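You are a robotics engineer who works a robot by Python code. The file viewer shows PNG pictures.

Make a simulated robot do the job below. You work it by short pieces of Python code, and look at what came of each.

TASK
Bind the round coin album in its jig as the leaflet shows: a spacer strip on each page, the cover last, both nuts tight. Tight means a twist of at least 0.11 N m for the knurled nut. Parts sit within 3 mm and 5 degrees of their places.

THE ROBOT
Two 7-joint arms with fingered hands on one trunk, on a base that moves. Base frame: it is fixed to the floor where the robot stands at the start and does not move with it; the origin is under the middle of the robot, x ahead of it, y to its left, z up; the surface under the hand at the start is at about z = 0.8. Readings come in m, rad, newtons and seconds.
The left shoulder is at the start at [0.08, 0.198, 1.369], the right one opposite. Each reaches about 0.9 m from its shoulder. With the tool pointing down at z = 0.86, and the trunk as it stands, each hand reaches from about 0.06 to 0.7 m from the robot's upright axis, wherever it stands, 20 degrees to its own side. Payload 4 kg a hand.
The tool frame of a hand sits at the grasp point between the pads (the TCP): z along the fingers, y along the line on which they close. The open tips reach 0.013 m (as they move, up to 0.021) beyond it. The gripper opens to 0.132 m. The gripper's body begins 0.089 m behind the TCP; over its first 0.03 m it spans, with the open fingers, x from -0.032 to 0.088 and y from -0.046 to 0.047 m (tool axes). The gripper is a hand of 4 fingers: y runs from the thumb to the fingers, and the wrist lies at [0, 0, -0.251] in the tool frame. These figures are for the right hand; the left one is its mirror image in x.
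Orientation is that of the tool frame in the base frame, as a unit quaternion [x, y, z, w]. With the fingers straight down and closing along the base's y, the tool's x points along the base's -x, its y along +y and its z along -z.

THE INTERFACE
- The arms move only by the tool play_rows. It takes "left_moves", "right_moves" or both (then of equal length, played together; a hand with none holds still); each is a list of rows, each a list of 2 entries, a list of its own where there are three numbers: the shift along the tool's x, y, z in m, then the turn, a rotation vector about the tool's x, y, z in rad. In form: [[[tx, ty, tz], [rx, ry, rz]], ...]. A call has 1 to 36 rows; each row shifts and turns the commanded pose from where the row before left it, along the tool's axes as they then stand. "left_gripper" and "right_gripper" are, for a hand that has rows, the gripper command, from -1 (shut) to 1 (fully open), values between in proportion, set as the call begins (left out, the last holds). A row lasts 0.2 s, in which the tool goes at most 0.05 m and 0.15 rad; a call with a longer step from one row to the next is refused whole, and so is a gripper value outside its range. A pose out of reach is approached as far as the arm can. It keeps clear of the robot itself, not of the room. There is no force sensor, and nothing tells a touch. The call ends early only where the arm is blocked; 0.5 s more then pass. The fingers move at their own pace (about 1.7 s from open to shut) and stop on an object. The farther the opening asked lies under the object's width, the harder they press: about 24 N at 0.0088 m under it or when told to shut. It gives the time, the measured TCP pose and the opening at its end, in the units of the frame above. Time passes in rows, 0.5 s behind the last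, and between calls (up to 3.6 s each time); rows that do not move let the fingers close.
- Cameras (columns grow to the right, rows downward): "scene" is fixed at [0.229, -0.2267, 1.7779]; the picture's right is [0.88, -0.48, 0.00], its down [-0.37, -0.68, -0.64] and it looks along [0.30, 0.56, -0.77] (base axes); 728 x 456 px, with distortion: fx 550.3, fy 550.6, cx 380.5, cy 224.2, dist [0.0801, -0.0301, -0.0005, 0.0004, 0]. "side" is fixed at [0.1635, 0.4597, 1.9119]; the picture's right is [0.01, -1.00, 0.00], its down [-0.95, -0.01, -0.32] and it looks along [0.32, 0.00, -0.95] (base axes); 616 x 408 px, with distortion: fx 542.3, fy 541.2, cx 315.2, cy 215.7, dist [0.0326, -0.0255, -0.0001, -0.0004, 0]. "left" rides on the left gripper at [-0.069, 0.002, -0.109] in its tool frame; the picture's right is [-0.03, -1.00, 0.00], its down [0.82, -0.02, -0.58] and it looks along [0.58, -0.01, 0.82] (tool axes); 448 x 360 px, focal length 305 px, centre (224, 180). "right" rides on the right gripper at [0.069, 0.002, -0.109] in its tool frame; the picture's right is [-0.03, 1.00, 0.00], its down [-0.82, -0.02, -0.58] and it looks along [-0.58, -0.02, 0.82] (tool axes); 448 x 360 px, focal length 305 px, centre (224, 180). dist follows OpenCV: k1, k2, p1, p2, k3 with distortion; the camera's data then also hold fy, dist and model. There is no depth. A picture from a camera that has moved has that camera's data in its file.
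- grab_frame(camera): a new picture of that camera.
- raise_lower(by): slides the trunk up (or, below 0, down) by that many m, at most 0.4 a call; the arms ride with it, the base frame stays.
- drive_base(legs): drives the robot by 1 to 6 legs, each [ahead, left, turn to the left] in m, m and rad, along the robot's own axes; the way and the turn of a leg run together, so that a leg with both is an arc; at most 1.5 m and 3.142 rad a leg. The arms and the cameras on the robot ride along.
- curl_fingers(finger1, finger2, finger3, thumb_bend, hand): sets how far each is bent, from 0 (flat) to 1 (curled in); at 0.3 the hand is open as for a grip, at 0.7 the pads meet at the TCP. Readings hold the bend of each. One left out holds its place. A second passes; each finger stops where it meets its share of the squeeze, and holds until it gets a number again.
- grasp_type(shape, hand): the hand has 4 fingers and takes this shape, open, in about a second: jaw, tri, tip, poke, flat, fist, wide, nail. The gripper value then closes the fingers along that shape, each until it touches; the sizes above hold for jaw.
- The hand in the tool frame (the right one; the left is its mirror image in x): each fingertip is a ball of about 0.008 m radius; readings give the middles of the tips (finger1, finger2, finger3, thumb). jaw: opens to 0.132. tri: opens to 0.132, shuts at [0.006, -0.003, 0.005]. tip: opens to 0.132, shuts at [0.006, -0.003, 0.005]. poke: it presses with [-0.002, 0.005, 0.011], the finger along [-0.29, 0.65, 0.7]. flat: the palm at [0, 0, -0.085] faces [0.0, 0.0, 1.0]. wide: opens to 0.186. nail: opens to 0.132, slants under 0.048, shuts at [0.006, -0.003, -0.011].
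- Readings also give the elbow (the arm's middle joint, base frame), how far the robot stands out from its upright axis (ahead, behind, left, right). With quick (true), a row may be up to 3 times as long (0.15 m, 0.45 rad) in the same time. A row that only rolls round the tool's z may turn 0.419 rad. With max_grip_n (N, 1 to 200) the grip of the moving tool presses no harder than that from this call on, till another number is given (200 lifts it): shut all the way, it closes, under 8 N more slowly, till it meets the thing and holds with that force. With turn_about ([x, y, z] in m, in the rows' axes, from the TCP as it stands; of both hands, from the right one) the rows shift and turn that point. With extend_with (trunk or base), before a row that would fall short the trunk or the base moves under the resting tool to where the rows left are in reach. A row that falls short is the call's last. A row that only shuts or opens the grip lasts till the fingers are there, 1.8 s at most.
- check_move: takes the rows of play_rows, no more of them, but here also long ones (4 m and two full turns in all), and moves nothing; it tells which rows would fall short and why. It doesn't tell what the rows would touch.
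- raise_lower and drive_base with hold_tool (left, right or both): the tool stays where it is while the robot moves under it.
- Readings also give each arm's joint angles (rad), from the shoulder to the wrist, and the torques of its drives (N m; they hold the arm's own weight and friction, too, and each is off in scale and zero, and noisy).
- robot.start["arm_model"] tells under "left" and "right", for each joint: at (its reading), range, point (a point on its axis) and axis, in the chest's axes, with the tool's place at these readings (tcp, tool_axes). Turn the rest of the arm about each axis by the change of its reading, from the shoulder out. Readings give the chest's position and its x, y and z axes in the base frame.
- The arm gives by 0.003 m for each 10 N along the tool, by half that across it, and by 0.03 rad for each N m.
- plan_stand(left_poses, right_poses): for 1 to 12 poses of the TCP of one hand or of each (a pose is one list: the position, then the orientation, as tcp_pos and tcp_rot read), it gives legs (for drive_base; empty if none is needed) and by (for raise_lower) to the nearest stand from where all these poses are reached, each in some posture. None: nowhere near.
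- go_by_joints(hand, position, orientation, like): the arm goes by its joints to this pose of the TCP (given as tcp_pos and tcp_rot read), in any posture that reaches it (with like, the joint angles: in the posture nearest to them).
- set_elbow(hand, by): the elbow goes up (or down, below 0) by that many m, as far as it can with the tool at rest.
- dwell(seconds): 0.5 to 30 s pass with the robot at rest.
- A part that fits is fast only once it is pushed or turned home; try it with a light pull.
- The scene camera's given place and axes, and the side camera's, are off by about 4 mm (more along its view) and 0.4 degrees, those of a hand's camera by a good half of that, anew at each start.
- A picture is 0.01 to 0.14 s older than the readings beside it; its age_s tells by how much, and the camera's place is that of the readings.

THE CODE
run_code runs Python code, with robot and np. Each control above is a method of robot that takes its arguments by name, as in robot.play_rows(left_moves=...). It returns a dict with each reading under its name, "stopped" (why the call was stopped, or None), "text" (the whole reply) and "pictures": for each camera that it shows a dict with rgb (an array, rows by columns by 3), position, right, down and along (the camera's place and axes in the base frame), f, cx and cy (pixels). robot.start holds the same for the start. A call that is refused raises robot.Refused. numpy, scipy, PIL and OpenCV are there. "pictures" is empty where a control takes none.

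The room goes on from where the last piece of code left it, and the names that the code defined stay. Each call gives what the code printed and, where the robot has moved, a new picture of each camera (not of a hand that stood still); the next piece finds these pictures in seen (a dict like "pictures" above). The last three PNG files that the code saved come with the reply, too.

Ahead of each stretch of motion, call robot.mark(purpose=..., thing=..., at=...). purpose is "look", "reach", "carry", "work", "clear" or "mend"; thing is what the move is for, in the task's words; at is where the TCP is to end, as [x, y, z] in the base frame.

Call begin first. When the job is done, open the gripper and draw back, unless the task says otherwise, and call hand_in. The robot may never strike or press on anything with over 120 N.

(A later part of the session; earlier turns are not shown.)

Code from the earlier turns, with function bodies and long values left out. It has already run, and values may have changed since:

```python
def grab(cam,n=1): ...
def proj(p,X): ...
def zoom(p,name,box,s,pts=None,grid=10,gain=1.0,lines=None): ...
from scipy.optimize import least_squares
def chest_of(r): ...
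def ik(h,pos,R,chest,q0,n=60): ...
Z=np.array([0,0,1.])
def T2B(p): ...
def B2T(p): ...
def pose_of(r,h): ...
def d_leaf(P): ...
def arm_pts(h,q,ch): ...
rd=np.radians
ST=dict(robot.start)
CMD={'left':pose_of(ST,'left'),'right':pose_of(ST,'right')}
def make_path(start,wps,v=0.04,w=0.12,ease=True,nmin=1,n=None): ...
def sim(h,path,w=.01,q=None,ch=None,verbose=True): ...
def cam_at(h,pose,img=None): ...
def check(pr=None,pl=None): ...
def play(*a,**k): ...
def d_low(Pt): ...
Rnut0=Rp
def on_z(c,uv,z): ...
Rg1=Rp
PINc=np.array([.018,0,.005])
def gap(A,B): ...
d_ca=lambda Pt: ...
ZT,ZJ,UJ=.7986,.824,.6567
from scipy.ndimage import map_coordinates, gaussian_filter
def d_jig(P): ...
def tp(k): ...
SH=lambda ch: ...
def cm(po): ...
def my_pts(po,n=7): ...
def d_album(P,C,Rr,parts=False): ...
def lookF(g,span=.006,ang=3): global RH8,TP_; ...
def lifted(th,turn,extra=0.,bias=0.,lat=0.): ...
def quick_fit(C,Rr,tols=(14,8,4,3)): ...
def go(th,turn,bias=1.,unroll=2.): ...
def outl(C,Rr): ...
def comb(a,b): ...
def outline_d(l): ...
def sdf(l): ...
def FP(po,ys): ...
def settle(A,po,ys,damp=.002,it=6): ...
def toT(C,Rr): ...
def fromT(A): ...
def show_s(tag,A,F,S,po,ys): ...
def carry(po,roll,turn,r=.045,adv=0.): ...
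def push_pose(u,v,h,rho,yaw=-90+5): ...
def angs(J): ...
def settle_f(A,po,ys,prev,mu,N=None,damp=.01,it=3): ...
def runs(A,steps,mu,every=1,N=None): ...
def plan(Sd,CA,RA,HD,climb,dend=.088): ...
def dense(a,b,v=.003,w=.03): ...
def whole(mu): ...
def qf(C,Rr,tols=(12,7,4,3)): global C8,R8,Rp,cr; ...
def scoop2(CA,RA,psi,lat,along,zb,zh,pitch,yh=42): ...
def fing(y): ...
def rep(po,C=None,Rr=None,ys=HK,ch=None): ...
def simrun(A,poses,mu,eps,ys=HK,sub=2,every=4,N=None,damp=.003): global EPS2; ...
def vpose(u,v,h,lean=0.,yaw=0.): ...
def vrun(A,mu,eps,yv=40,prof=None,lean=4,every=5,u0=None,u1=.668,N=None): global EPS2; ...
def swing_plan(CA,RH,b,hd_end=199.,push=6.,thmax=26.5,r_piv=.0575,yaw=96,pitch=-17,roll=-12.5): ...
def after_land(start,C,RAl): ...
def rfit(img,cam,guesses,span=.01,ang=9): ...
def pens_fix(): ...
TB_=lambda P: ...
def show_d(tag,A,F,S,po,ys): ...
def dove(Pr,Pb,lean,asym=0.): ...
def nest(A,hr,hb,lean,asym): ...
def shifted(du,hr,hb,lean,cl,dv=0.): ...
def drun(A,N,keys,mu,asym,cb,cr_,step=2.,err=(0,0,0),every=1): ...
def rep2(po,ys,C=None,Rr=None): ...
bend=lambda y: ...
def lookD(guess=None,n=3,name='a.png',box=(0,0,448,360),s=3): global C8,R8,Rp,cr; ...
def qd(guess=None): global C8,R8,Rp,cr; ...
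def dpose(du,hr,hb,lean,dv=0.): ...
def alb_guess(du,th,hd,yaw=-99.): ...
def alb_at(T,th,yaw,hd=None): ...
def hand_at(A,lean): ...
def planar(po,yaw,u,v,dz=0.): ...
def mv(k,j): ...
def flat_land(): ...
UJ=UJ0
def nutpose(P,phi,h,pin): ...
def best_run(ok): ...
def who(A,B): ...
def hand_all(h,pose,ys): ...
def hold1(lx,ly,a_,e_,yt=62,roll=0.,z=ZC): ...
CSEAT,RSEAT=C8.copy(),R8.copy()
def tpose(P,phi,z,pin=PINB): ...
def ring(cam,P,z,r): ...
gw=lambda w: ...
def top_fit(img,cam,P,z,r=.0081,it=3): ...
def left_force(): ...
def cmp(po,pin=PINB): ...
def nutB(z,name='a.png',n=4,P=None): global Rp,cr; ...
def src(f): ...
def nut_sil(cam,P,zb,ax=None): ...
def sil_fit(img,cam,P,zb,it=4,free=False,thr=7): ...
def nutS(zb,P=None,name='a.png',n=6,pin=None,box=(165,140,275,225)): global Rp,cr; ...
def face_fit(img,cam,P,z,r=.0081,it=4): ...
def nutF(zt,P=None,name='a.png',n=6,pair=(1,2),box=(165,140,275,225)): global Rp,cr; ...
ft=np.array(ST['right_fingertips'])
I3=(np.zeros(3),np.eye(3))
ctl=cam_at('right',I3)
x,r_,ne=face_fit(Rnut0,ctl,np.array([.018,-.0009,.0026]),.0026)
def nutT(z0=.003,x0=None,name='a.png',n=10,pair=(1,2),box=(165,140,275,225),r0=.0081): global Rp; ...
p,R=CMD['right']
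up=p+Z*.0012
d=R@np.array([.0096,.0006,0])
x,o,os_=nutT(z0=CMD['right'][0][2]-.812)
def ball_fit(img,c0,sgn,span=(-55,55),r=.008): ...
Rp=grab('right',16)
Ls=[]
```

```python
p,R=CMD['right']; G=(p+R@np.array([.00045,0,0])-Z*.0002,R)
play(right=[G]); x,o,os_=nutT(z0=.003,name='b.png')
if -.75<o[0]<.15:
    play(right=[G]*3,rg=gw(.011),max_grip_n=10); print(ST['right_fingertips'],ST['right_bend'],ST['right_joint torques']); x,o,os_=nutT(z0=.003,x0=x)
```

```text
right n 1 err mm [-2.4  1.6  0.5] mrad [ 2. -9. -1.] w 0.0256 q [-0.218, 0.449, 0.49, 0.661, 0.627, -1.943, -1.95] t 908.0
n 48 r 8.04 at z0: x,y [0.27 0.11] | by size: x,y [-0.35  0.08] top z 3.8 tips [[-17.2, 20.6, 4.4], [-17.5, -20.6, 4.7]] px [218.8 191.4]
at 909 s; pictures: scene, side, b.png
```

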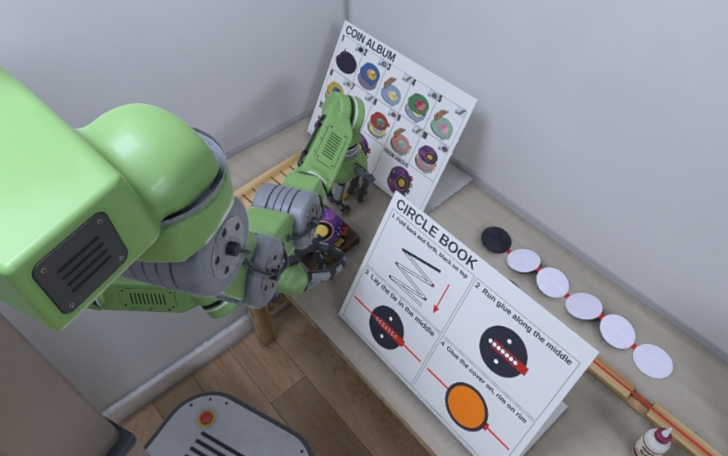

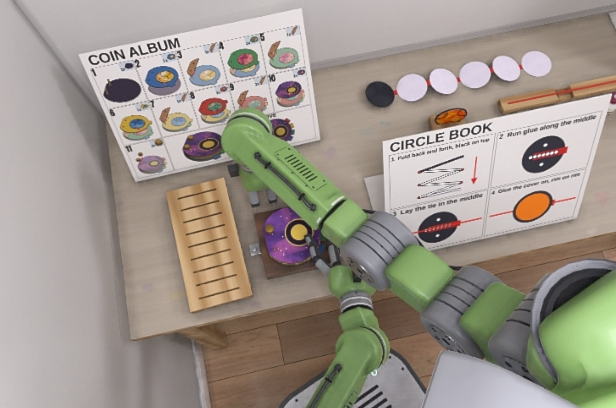

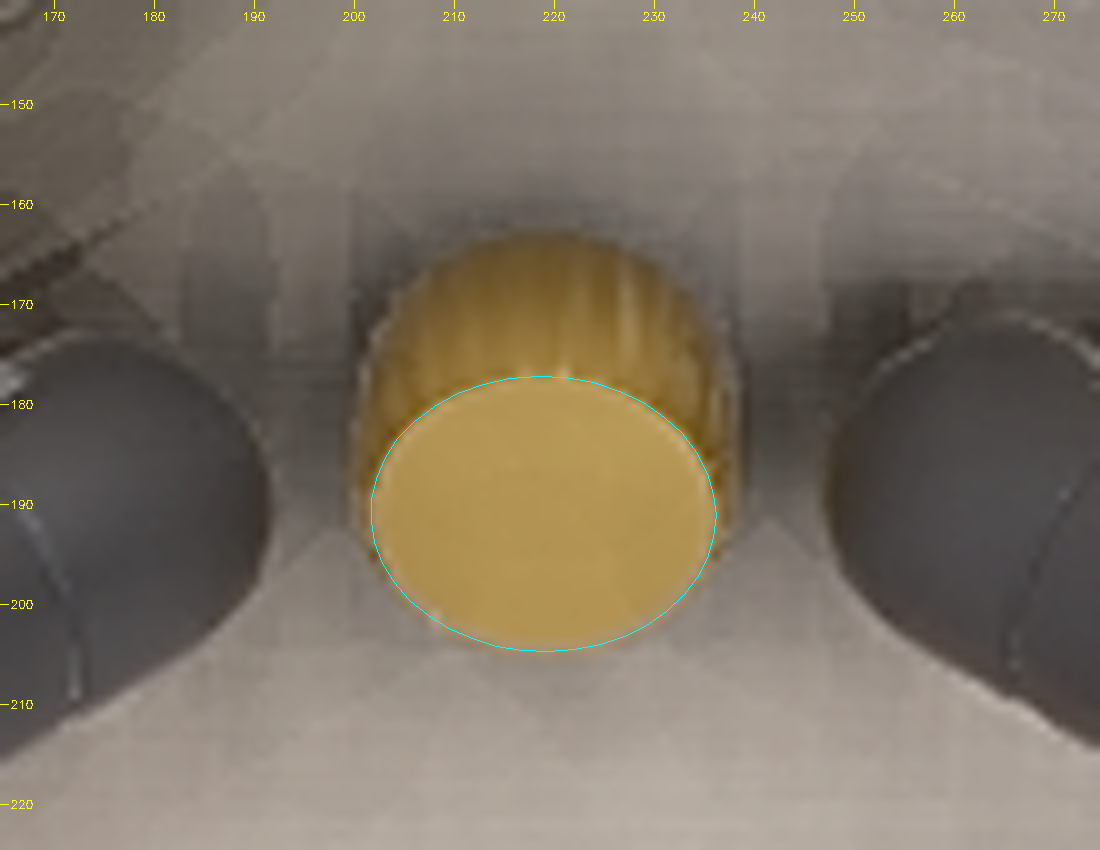

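```python
p,R=CMD['right']; G=(p+R@np.array([.0005,0,0]),R)
play(right=[G]); x,o,os_=nutT(z0=.003,name='b.png')
if -.75<o[0]<.15:
    play(right=[G]*3,rg=gw(.011),max_grip_n=10); print(ST['right_fingertips'],ST['right_bend'],ST['right_joint torques']); x,o,os_=nutT(z0=.003,x0=x)
```

```text
right n 1 err mm [-2.5  1.7  0.2] mrad [ 2. -9. -1.] w 0.0256 q [-0.218, 0.447, 0.49, 0.661, 0.627, -1.943, -1.95] t 913.1
n 48 r 8.05 at z0: x,y [-0.47 -0.03] | by size: x,y [-1.04 -0.06] top z 3.8 tips [[-17.2, 20.6, 4.4], [-17.5, -20.6, 4.7]] px [218.6 192.6]
right n 3 err mm [-2.1  0.7  0.5] mrad [ 1. -7. -1.] w 0.0112 q [-0.216, 0.443, 0.496, 0.663, 0.63, -1.946, -1.95] t 916.3
[[0.0181, 0.0131, 0.0049], [-0.0182, 0.0126, 0.0043], [-0.0175, -0.0127, 0.005], [0.0182, -0.013, 0.0049]] [0.67, 0.67, 0.67, 0.67] [0.02, 19.49, 14.09, 9.81, 0.06, -0.19, 0.08]
n 7 r 8.10 at z0: x,y [-0.47  0.02] | by size: x,y [-0.47  0.02] top z 3.0 tips [[-18.2, 12.6, 4.3], [-17.5, -12.7, 5.0]] px [218.6 192.6]
at 917 s; pictures: scene, right, side, b.png, a.png
```

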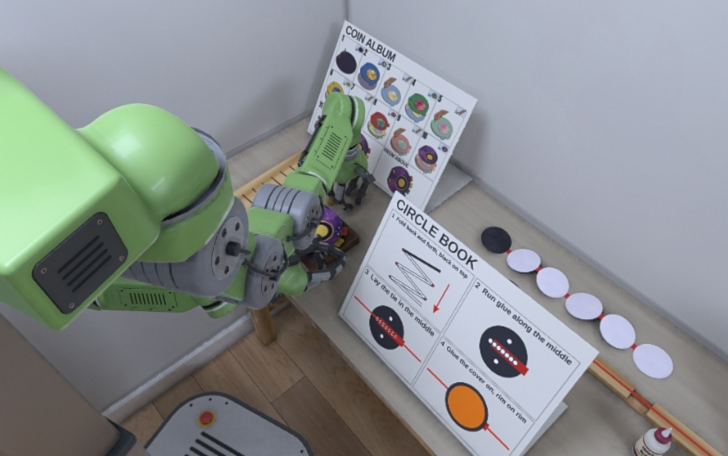

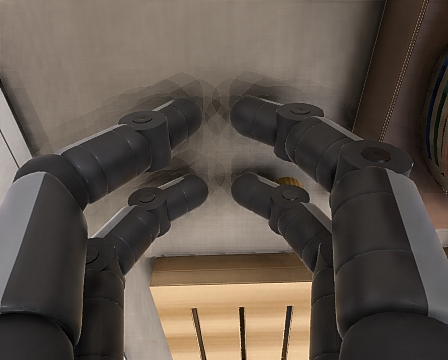

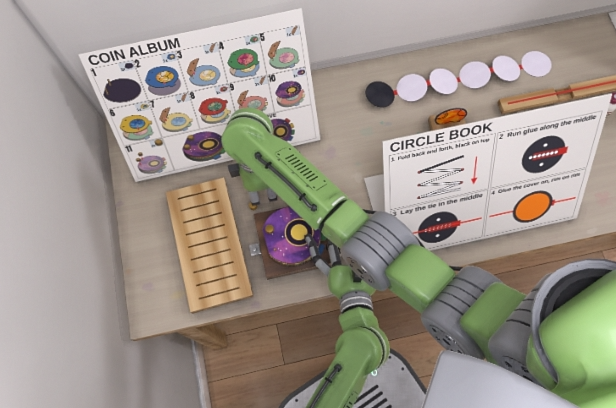

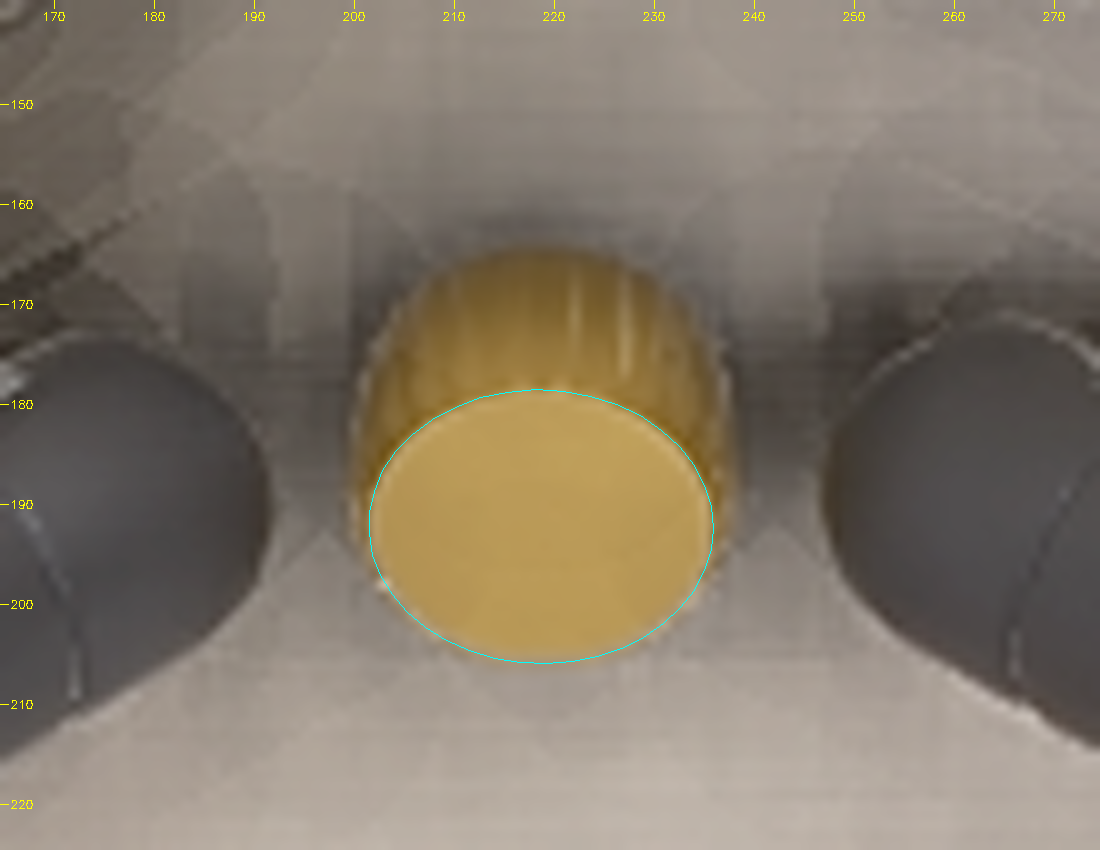

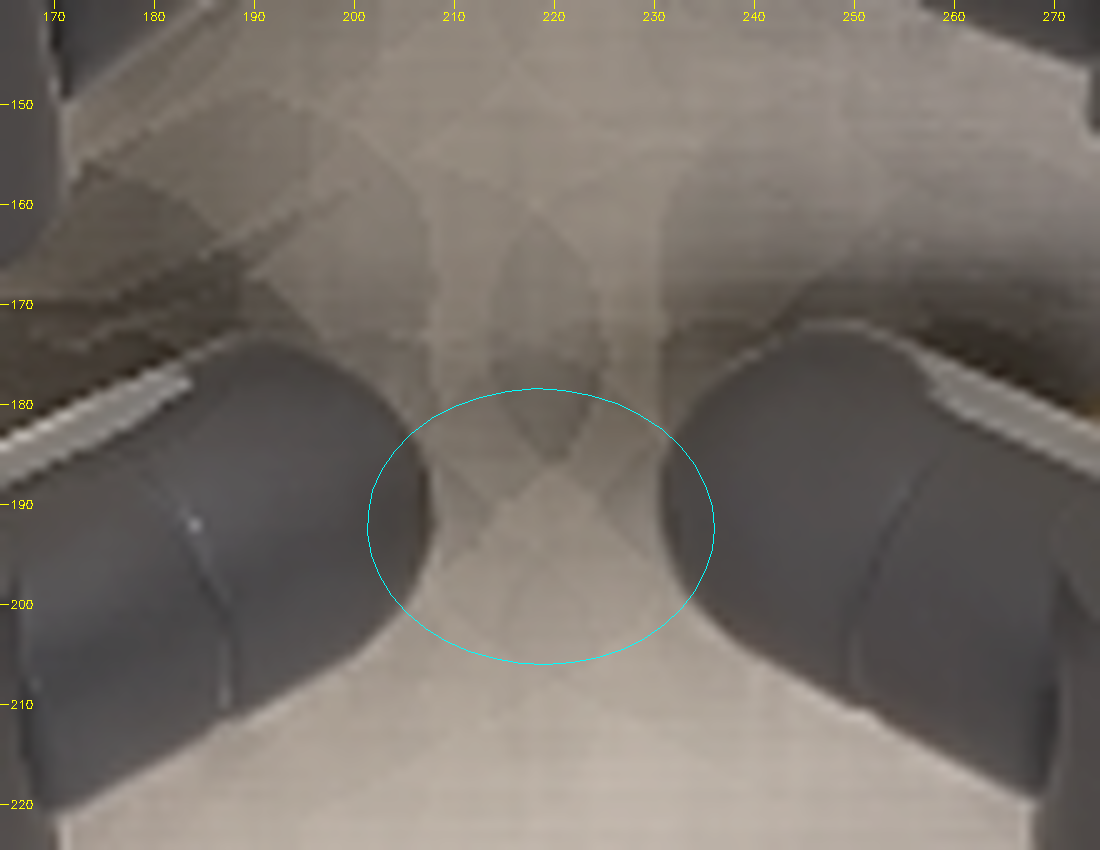

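```python
Rp=grab('right',12); po=pose_of(ST,'right'); cr=cam_at('right',po)
zoom(Rp,'a.png',(230,140,340,225),10,grid=10,gain=1.8)
D=grab('side',10); zoom(D,'b.png',(220,175,290,225),14,grid=10,gain=1.2)
S=grab('scene',10); zoom(S,'c.png',(305,165,385,225),12,grid=10,gain=1.3)
for z in(.80,.806,.812): print(np.round(B2T(on_z(cr,(289,178),z)),4),np.round(B2T(on_z(D,(254,197),z)),4))
```

```text
[0.6827 0.4395 0.8   ] [0.7053 0.4398 0.8   ]
[0.6841 0.4353 0.806 ] [0.703  0.4396 0.806 ]
[0.6855 0.4311 0.812 ] [0.7006 0.4395 0.812 ]
at 925 s; pictures: a.png, b.png, c.png
```

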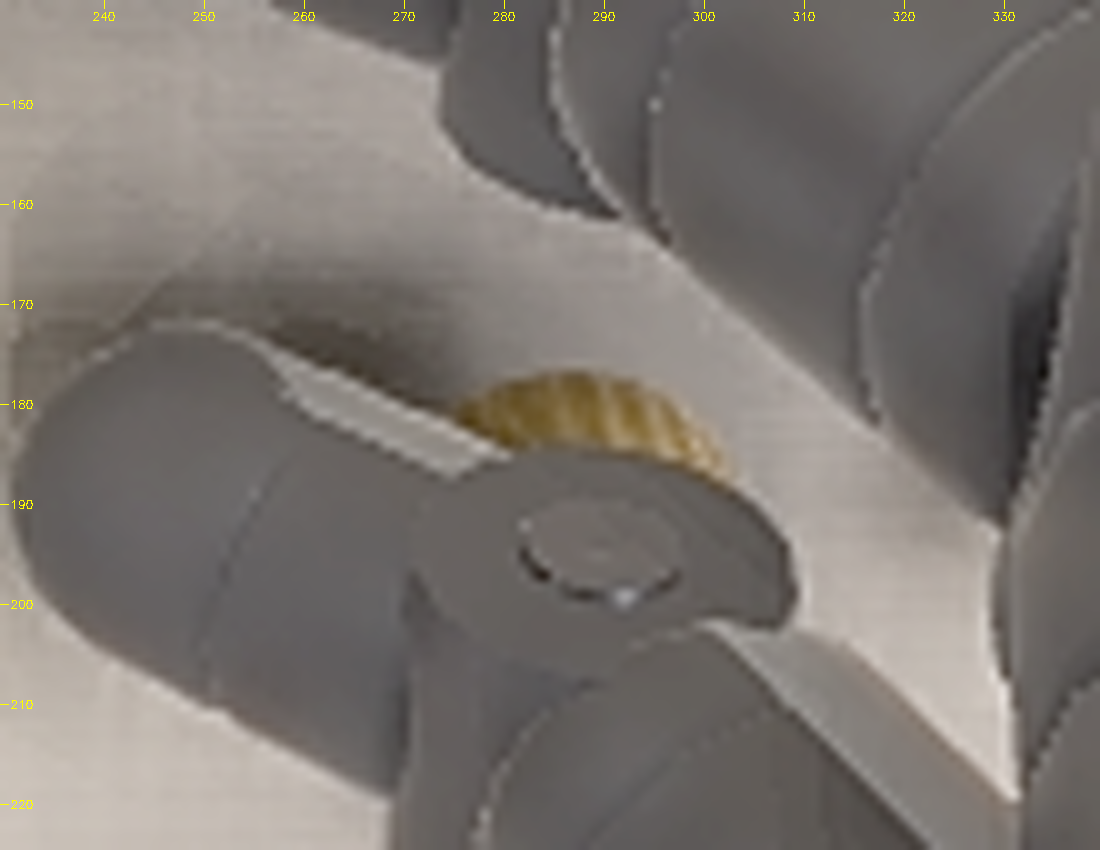

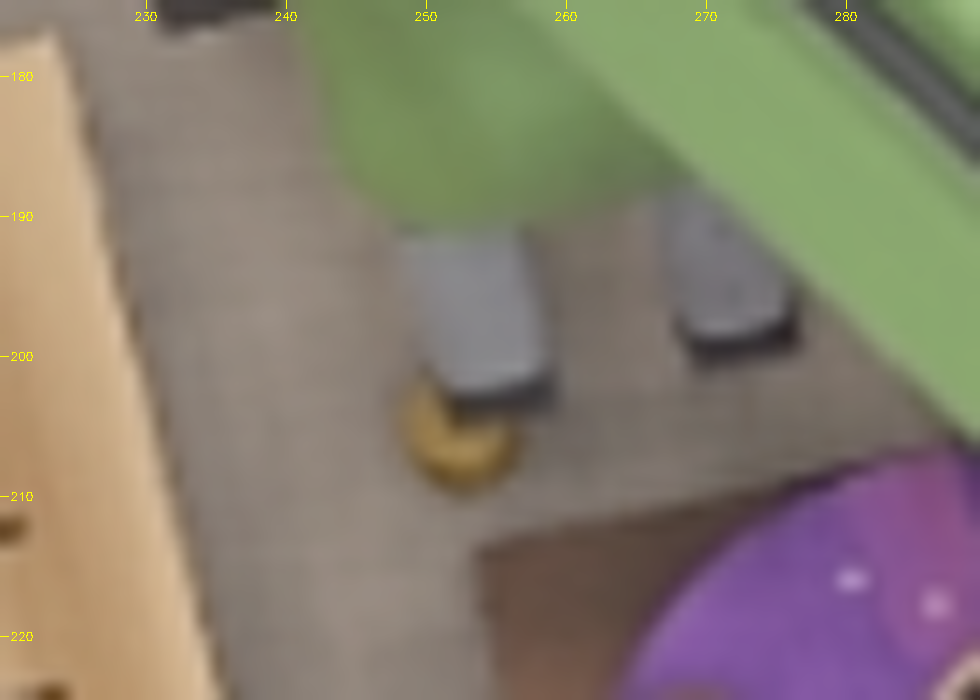

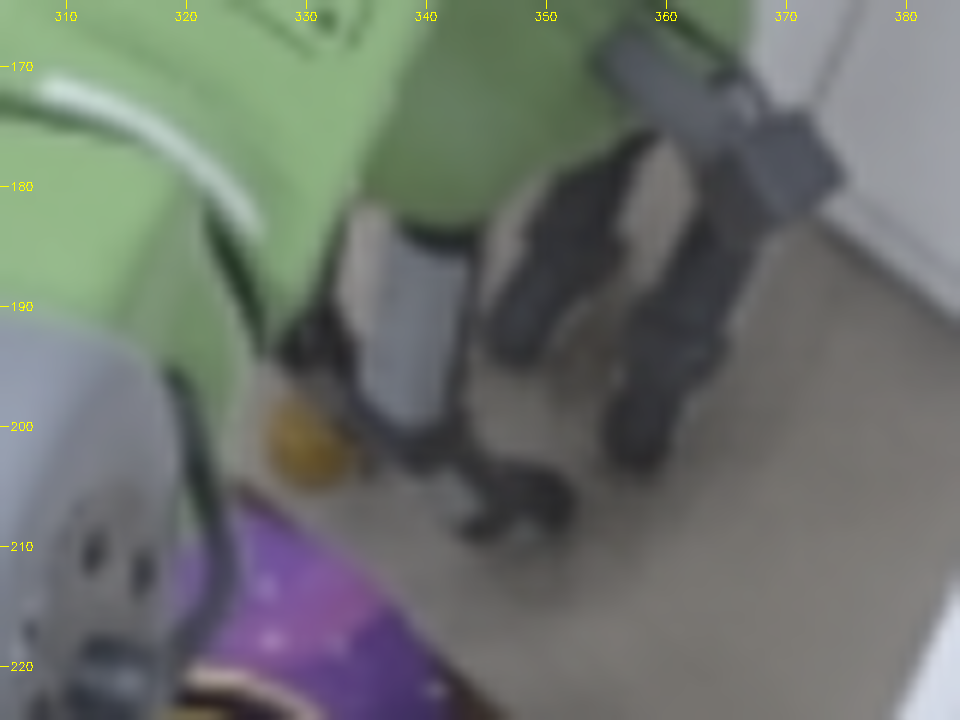

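```python
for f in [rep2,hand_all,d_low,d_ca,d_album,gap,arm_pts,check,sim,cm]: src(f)
print(UJ,ZJ)
N1=on_z(D,(252.4,205),.806); print(np.round(B2T(N1),4))
print(np.round(B2T(on_z(cr,(287,177),.8003))+[0,.0085,0],4))
```

```text
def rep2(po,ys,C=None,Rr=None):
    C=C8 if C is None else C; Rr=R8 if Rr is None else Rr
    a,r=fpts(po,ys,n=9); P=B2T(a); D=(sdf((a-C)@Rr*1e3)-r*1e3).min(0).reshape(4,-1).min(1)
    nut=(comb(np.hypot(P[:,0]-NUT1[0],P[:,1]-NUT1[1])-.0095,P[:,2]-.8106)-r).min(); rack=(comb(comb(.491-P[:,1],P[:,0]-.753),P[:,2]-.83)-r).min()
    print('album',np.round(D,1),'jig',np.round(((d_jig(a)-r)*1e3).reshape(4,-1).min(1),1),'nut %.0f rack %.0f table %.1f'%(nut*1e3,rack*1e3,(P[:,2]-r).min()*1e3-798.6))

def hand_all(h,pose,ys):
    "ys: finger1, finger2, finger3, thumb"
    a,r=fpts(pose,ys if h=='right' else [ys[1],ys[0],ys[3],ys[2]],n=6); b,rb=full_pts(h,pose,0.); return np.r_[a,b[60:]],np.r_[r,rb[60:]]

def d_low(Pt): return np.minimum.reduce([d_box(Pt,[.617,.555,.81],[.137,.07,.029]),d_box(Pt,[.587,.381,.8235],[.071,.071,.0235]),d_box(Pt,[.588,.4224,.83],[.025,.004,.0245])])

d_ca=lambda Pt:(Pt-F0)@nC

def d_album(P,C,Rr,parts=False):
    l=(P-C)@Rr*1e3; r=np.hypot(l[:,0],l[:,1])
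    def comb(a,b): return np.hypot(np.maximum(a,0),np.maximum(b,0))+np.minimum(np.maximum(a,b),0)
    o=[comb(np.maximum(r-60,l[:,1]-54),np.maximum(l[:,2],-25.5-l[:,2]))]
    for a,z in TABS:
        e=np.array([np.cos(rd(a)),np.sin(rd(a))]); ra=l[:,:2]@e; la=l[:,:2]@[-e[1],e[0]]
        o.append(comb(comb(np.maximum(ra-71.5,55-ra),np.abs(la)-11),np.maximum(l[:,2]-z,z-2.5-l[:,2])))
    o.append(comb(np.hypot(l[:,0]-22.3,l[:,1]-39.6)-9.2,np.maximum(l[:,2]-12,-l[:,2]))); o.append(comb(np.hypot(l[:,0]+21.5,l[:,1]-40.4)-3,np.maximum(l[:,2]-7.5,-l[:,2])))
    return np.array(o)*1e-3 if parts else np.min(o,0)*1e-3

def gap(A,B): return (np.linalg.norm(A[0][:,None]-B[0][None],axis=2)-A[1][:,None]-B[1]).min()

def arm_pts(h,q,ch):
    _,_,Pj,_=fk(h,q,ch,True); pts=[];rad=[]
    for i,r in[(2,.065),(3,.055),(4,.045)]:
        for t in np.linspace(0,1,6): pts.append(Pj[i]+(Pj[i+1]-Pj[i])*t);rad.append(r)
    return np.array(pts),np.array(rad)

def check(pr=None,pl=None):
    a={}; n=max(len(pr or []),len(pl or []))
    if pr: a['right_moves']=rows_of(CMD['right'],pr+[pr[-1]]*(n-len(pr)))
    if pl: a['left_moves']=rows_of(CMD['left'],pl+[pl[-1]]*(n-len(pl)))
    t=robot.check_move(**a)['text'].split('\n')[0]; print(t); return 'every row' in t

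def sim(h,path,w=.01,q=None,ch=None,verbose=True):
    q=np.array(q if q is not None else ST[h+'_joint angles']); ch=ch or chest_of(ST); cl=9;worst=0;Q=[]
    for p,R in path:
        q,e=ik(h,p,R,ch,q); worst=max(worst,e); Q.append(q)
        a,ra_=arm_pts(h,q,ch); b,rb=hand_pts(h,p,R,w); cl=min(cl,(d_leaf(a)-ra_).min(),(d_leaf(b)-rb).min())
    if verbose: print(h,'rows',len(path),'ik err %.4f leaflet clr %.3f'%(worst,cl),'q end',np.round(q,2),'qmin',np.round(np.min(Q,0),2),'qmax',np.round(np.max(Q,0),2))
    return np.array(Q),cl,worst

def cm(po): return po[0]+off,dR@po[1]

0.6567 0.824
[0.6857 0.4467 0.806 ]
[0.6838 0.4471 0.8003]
at 925 s; pictures: none, as the robot has not moved
```

```python
N1=T2B([.6842,.4470,0]); ZTT=.8003; NUT1=B2T(N1)
def room(po,y,q0=None):
    ch=chest_of(ST); a,r=hand_all('right',po,[y]*4 if np.isscalar(y) else y); P=B2T(a)
    rack=(comb(comb(.493-P[:,1],P[:,0]-.755),P[:,2]-.824)-r).min()
    q,e=ik('right',*po,ch,np.array(ST['right_joint angles']) if q0 is None else q0); RA_=arm_pts('right',q,ch)
    pl=pose_of(ST,'left'); LHh=hand_all('left',pl,[8,8,8,74]); LA=arm_pts('left',np.array(ST['left_joint angles']),ch)
    g=gap((np.r_[LHh[0],LA[0]],np.r_[LHh[1],LA[1]]),(np.r_[a,RA_[0]],np.r_[r,RA_[1]]))
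    return 'album %.1f jig %.1f rack %.1f leaflet %.0f circle-leaf %.0f left %.0f ik %.4f q7 %.2f'%((d_album(a,CSEAT,RSEAT)-r).min()*1e3,(d_jig(a)-r).min()*1e3,rack*1e3,(d_ca(P)-r).min()*1e3,min((d_leaf(a)-r).min(),(d_leaf(RA_[0])-RA_[1]).min())*1e3,g*1e3,e,q[6]),q
q=None
for phi in(90,70,50,35,20,0,-20,-40):
    s,q=room(tpose(N1,phi,.8096,PINc),21.5,q); print(phi,s)
```

```text
90 album 11.4 jig -8.0 rack 1.3 leaflet 77 circle-leaf 122 left 72 ik 0.0001 q7 -1.85
70 album 26.3 jig -1.8 rack -7.5 leaflet 68 circle-leaf 121 left 80 ik 0.0000 q7 -1.53
50 album 42.8 jig 7.1 rack -9.4 leaflet 64 circle-leaf 119 left 85 ik 0.0000 q7 -1.20
35 album 51.1 jig 12.7 rack -8.9 leaflet 65 circle-leaf 117 left 88 ik 0.0001 q7 -0.95
20 album 45.0 jig 18.2 rack -6.6 leaflet 66 circle-leaf 114 left 91 ik 0.0001 q7 -0.71
0 album 29.1 jig 18.6 rack 0.1 leaflet 71 circle-leaf 111 left 92 ik 0.0000 q7 -0.37
-20 album 13.6 jig 6.0 rack 2.3 leaflet 67 circle-leaf 109 left 88 ik 0.0000 q7 -0.03
-40 album 3.5 jig -4.7 rack 8.7 leaflet 64 circle-leaf 108 left 80 ik 0.0000 q7 0.31
at 925 s; pictures: none, as the robot has not moved
```

```python
p,R=CMD['right']; off=T2B([.002,0,0]); dR=np.eye(3)
HN=cm(tpose(N1,-20,.8096+.024,PINc))
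mid=cm(tpose(N1+T2B([.012,-.008,0]),35,.8096+.042,PINc))
pr=[(p+Z*.006,R),(p+Z*.018,R)]; pr+=make_path(pr[-1],[mid,HN],v=.02,w=.145)
q=None
for po in pr[::2]+[pr[-1]]:
    s,q=room(po,21,q); print(np.round(B2T(po[0]),3),s)
if check(pr):
    robot.mark(purpose='mend',thing='second knurled nut',at=tpose(N1,-20,.8096,PINc)[0].tolist())
    play(right=pr[:2]+pr[2:],rg=gw(.026),max_grip_n=20)
    Rp=grab('right',8); po=pose_of(ST,'right'); cr=cam_at('right',po)
    zoom(Rp,'a.png',(160,40,280,150),9,grid=10,gain=1.5,lines=[ring(cr,N1,.8123,.0081)])
```

```text
[0.72  0.42  0.821] album 19.1 jig 18.4 rack 47.0 leaflet 49 circle-leaf 90 left 86 ik 0.0002 q7 -1.95
[0.719 0.423 0.836] album 26.1 jig 25.1 rack 43.0 leaflet 55 circle-leaf 94 left 90 ik 0.0000 q7 -1.85
[0.718 0.435 0.846] album 34.5 jig 29.8 rack 29.9 leaflet 59 circle-leaf 103 left 95 ik 0.0000 q7 -1.55
[0.716 0.444 0.853] album 45.8 jig 31.9 rack 24.7 leaflet 65 circle-leaf 111 left 100 ik 0.0002 q7 -1.27
[0.714 0.449 0.856] album 54.5 jig 32.6 rack 24.0 leaflet 71 circle-leaf 115 left 102 ik 0.0001 q7 -0.99
[0.711 0.45  0.856] album 54.8 jig 33.4 rack 23.8 leaflet 77 circle-leaf 117 left 103 ik 0.0001 q7 -0.72
[0.708 0.449 0.852] album 45.6 jig 34.4 rack 23.5 leaflet 81 circle-leaf 117 left 102 ik 0.0001 q7 -0.45
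[0.705 0.446 0.846] album 32.3 jig 24.6 rack 21.1 leaflet 81 circle-leaf 116 left 101 ik 0.0001 q7 -0.19
[0.703 0.441 0.839] album 22.6 jig 16.3 rack 18.1 leaflet 76 circle-leaf 113 left 93 ik 0.0001 q7 -0.00
[0.703 0.441 0.839] album 22.6 jig 16.3 rack 18.1 leaflet 76 circle-leaf 113 left 93 ik 0.0001 q7 -0.00
every row is in reach
right n 17 err mm [-2.6 -0.3 -0.2] mrad [ -2. -12.  -1.] w 0.0267 q [-0.267, 0.351, 0.812, 0.417, 0.607, -1.911, 0.005] t 932.3
at 933 s; pictures: scene, right, side, a.png
```

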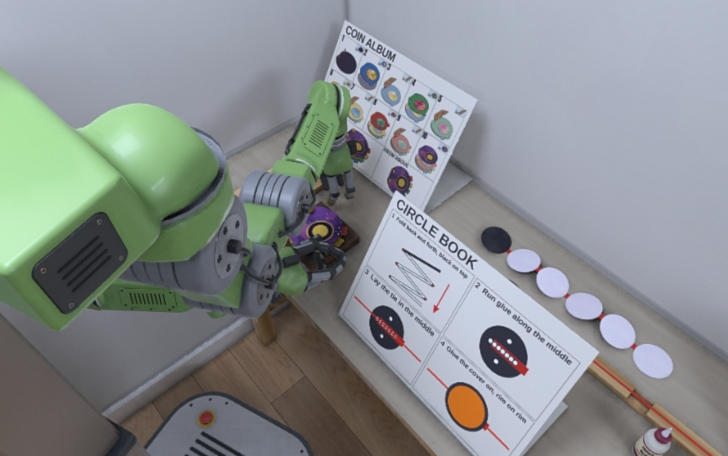

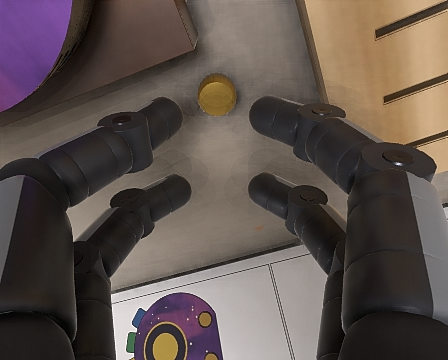

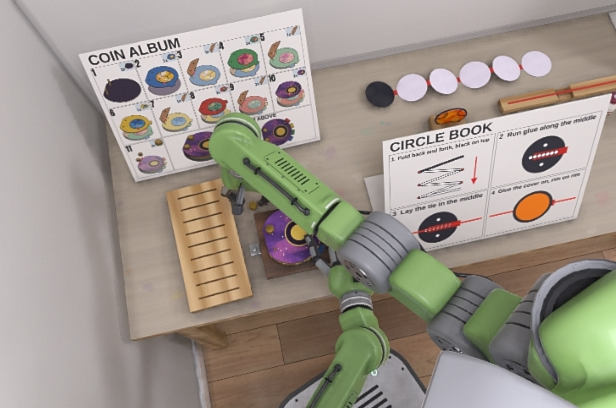

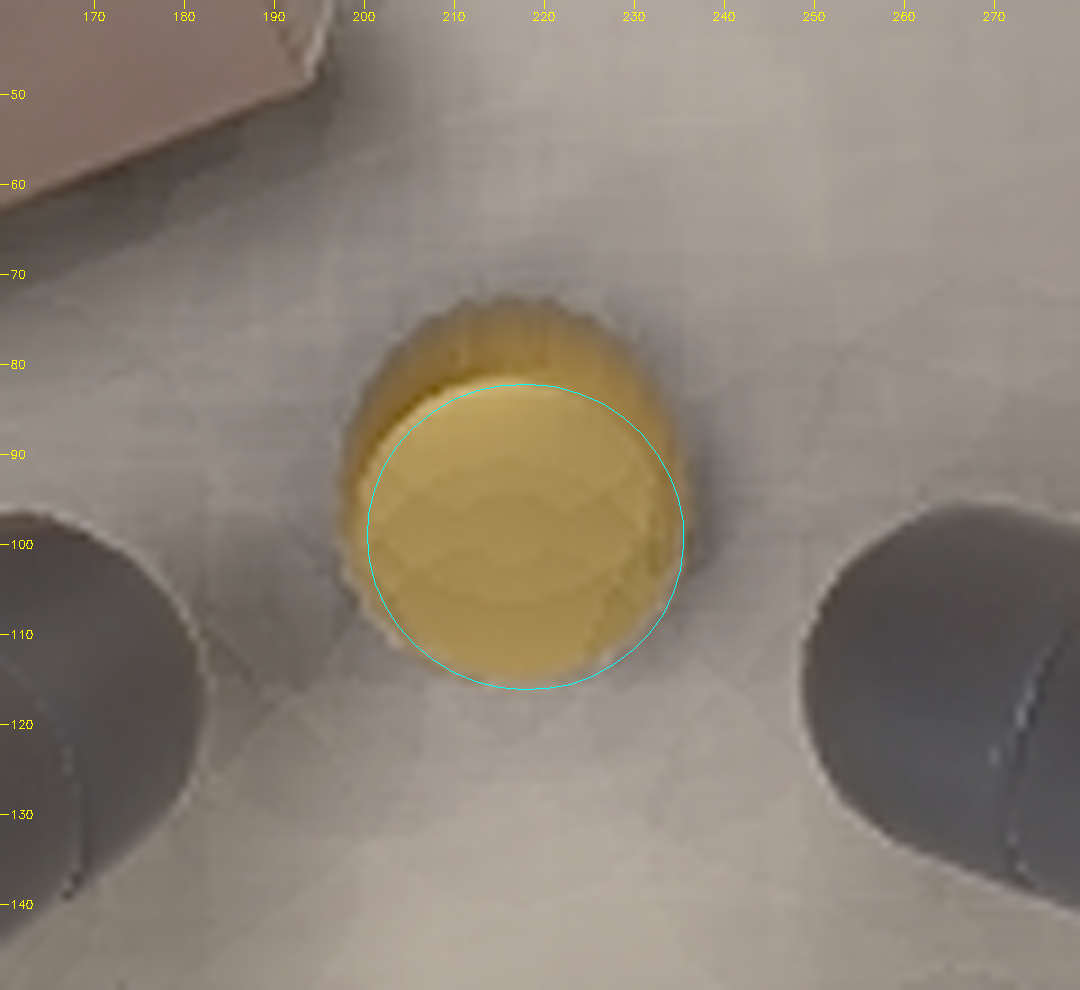

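```python
x,r_,ne=face_fit(Rp,cr,N1,.8123); print(np.round(B2T(x),4),r_,ne); N1=x
G=cmp(tpose(N1,-20,.8098,PINc),PINc); pr=make_path(CMD['right'],[(G[0]+Z*.011,G[1]),G],v=.009)
robot.mark(purpose='reach',thing='second knurled nut',at=G[0].tolist())
play(right=pr); print(ST['right_joint torques'],pose_of(ST,'right')[0][2])
BA=(160,80,275,160)
x,o,os_=nutT(z0=.0025,pair=(0,3),box=BA); print('first nut px',proj(ctl,np.array([[.01771,-.00084,.0026]])))
```

```text
[0.6838 0.4468 0.8123] 0.008237948292683546 41
right n 4 err mm [-2.4  0.4  1.3] mrad [ -3. -11.   1.] w 0.0267 q [-0.265, 0.405, 0.716, 0.394, 0.578, -1.836, -0.037] t 934.2
[-0.03, 20.4, 14.82, 10.28, -0.21, -0.01, 0.11] 0.8163
n 39 r 8.17 at z0: x,y [0.57 0.21] | by size: x,y [0.99 0.25] top z 1.5 tips [[17.7, 20.7, 4.2], [17.7, -20.7, 5.1]] px [216.2 119.2]
first nut px [[213.6205 121.1194]]
at 935 s; pictures: scene, right, side, a.png
```

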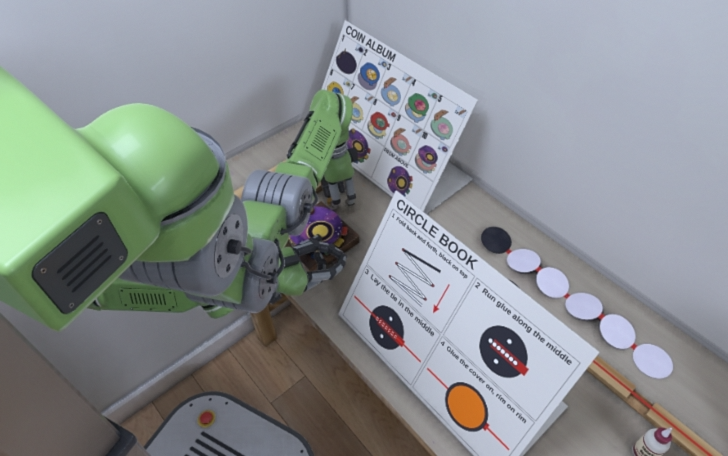

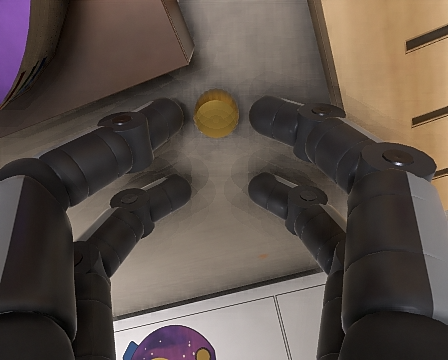

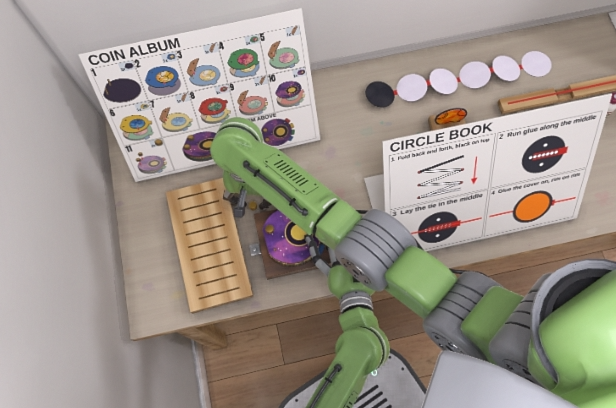

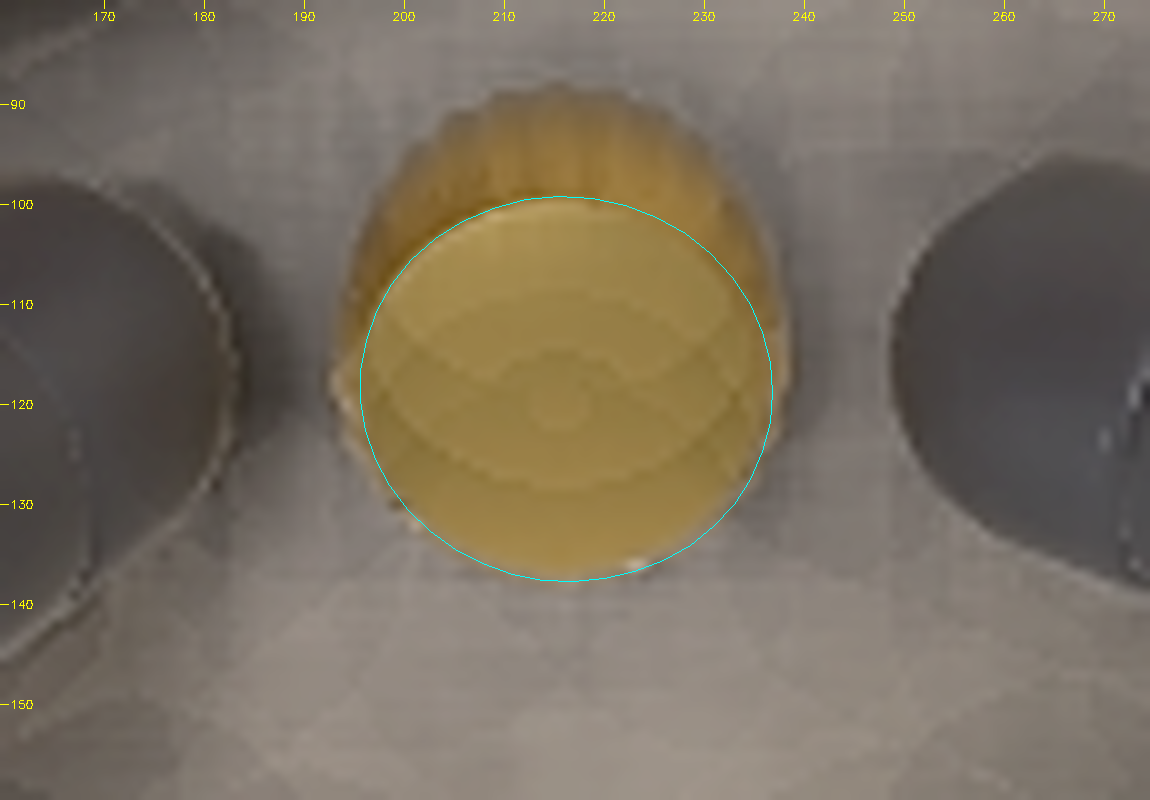

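```python
p,R=CMD['right']; G=(p+R@np.array([.0003,.0001,0])-Z*.0012,R)
play(right=[G]); print(ST['right_joint torques'],pose_of(ST,'right')[0][2]); x,o,os_=nutT(z0=.002,pair=(0,3),box=BA,name='b.png')
if -.35<o[0]<.45:
    play(right=[G]*3,rg=gw(.012),max_grip_n=5); print(ST['right_fingertips'],ST['right_bend'],ST['right_joint torques']); x,o,os_=nutT(z0=.002,x0=x,pair=(0,3),box=BA)
```

```text
right n 1 err mm [-3.3  0.1  1.5] mrad [ -3. -11.   1.] w 0.0267 q [-0.265, 0.4, 0.717, 0.398, 0.576, -1.834, -0.037] t 939.4
[-0.13, 20.1, 13.55, 9.55, -0.04, 0.0, 0.21] 0.8153
n 41 r 8.10 at z0: x,y [-0.39 -0.23] | by size: x,y [-0.37 -0.23] top z 2.0 tips [[17.7, 20.7, 4.2], [17.7, -20.7, 5.1]] px [215.1 122. ]
at 940 s; pictures: scene, side, b.png
```

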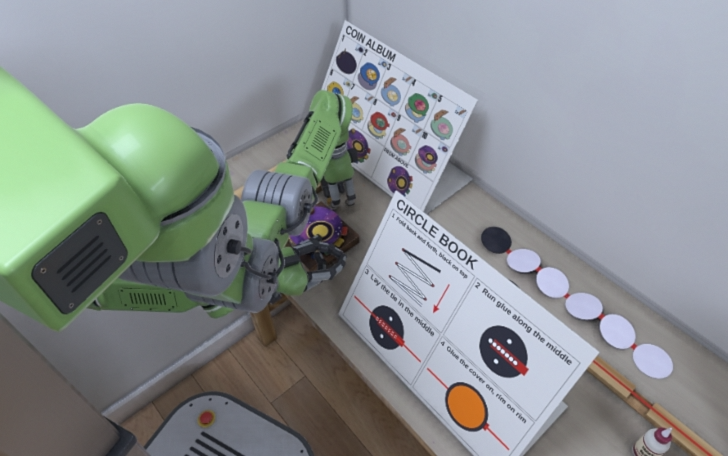

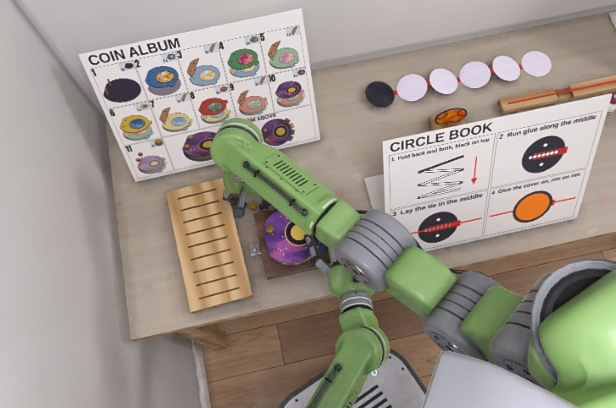

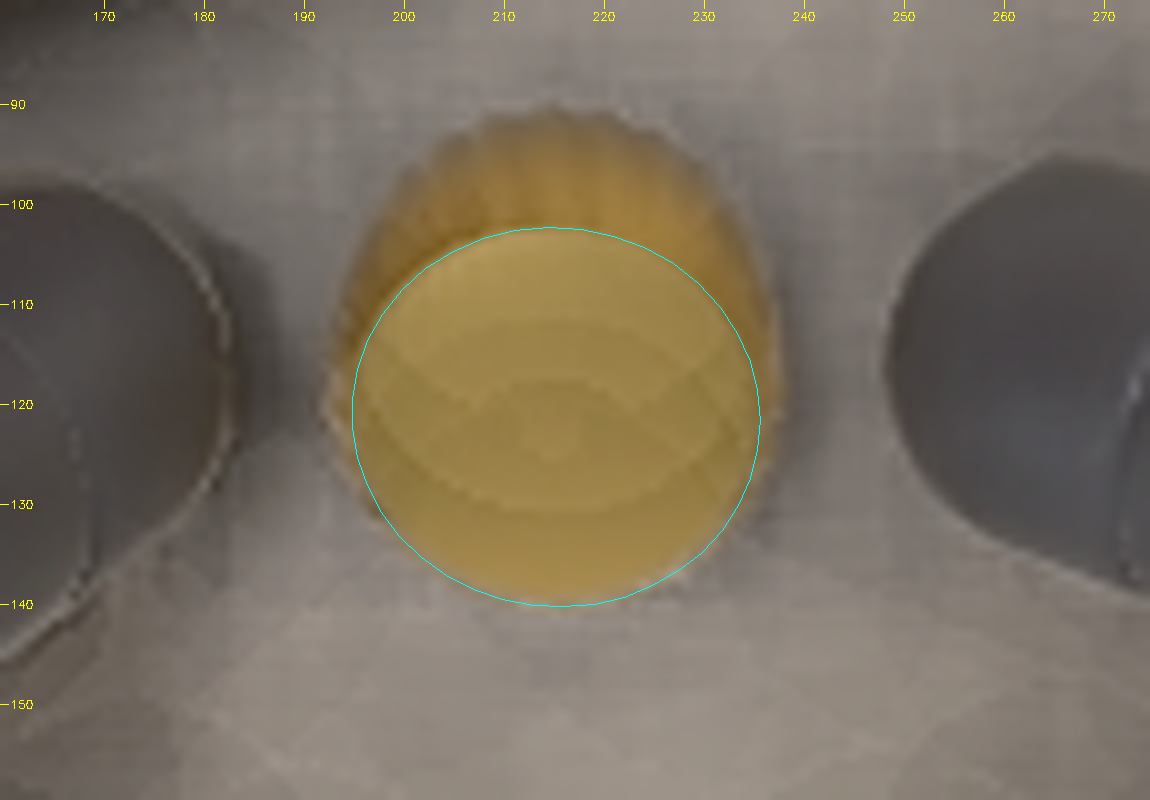

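```python
p,R=CMD['right']; G=(p+R@np.array([-.0002,0,0])+Z*.0007,R)
play(right=[G]); print(ST['right_joint torques'],pose_of(ST,'right')[0][2]); x,o,os_=nutT(z0=.002,pair=(0,3),box=BA,name='b.png')
if -.45<o[0]<.5:
    play(right=[G]*3,rg=gw(.012),max_grip_n=5); print(ST['right_fingertips'],ST['right_bend'],ST['right_joint torques']); x,o,os_=nutT(z0=.002,x0=x,pair=(0,3),box=BA)
```

```text
right n 1 err mm [-3.2  0.4  1.2] mrad [ -4. -13.   1.] w 0.0264 q [-0.265, 0.401, 0.716, 0.396, 0.576, -1.833, -0.037] t 944.4
[0.54, 19.24, 13.24, 9.0, -0.02, -0.13, 0.01] 0.8157
n 43 r 8.13 at z0: x,y [-0.18  0.03] | by size: x,y [-0.02  0.04] top z 1.6 tips [[17.7, 20.7, 4.2], [17.7, -20.7, 5.1]] px [215.8 121.5]
right n 3 err mm [-3.   1.8  5.4] mrad [-2. -8.  1.] w 0.0137 q [-0.264, 0.41, 0.721, 0.391, 0.586, -1.843, -0.035] t 947.3
[[0.0187, 0.0104, 0.002], [-0.0173, 0.0069, 0.0022], [-0.0178, -0.0084, 0.0021], [0.019, -0.009, 0.0014]] [0.7, 0.71, 0.71, 0.66] [1.04, 14.83, 8.45, 5.6, -0.53, -0.01, 0.05]
n 2 r 8.10 at z0: x,y [-0.18 -0.67] | by size: x,y [-0.18 -0.67] top z 2.0 tips [[18.7, 10.4, 2.0], [19.0, -9.0, 1.4]] px [215.8 121.5]
at 948 s; pictures: scene, right, side, b.png, a.png
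```

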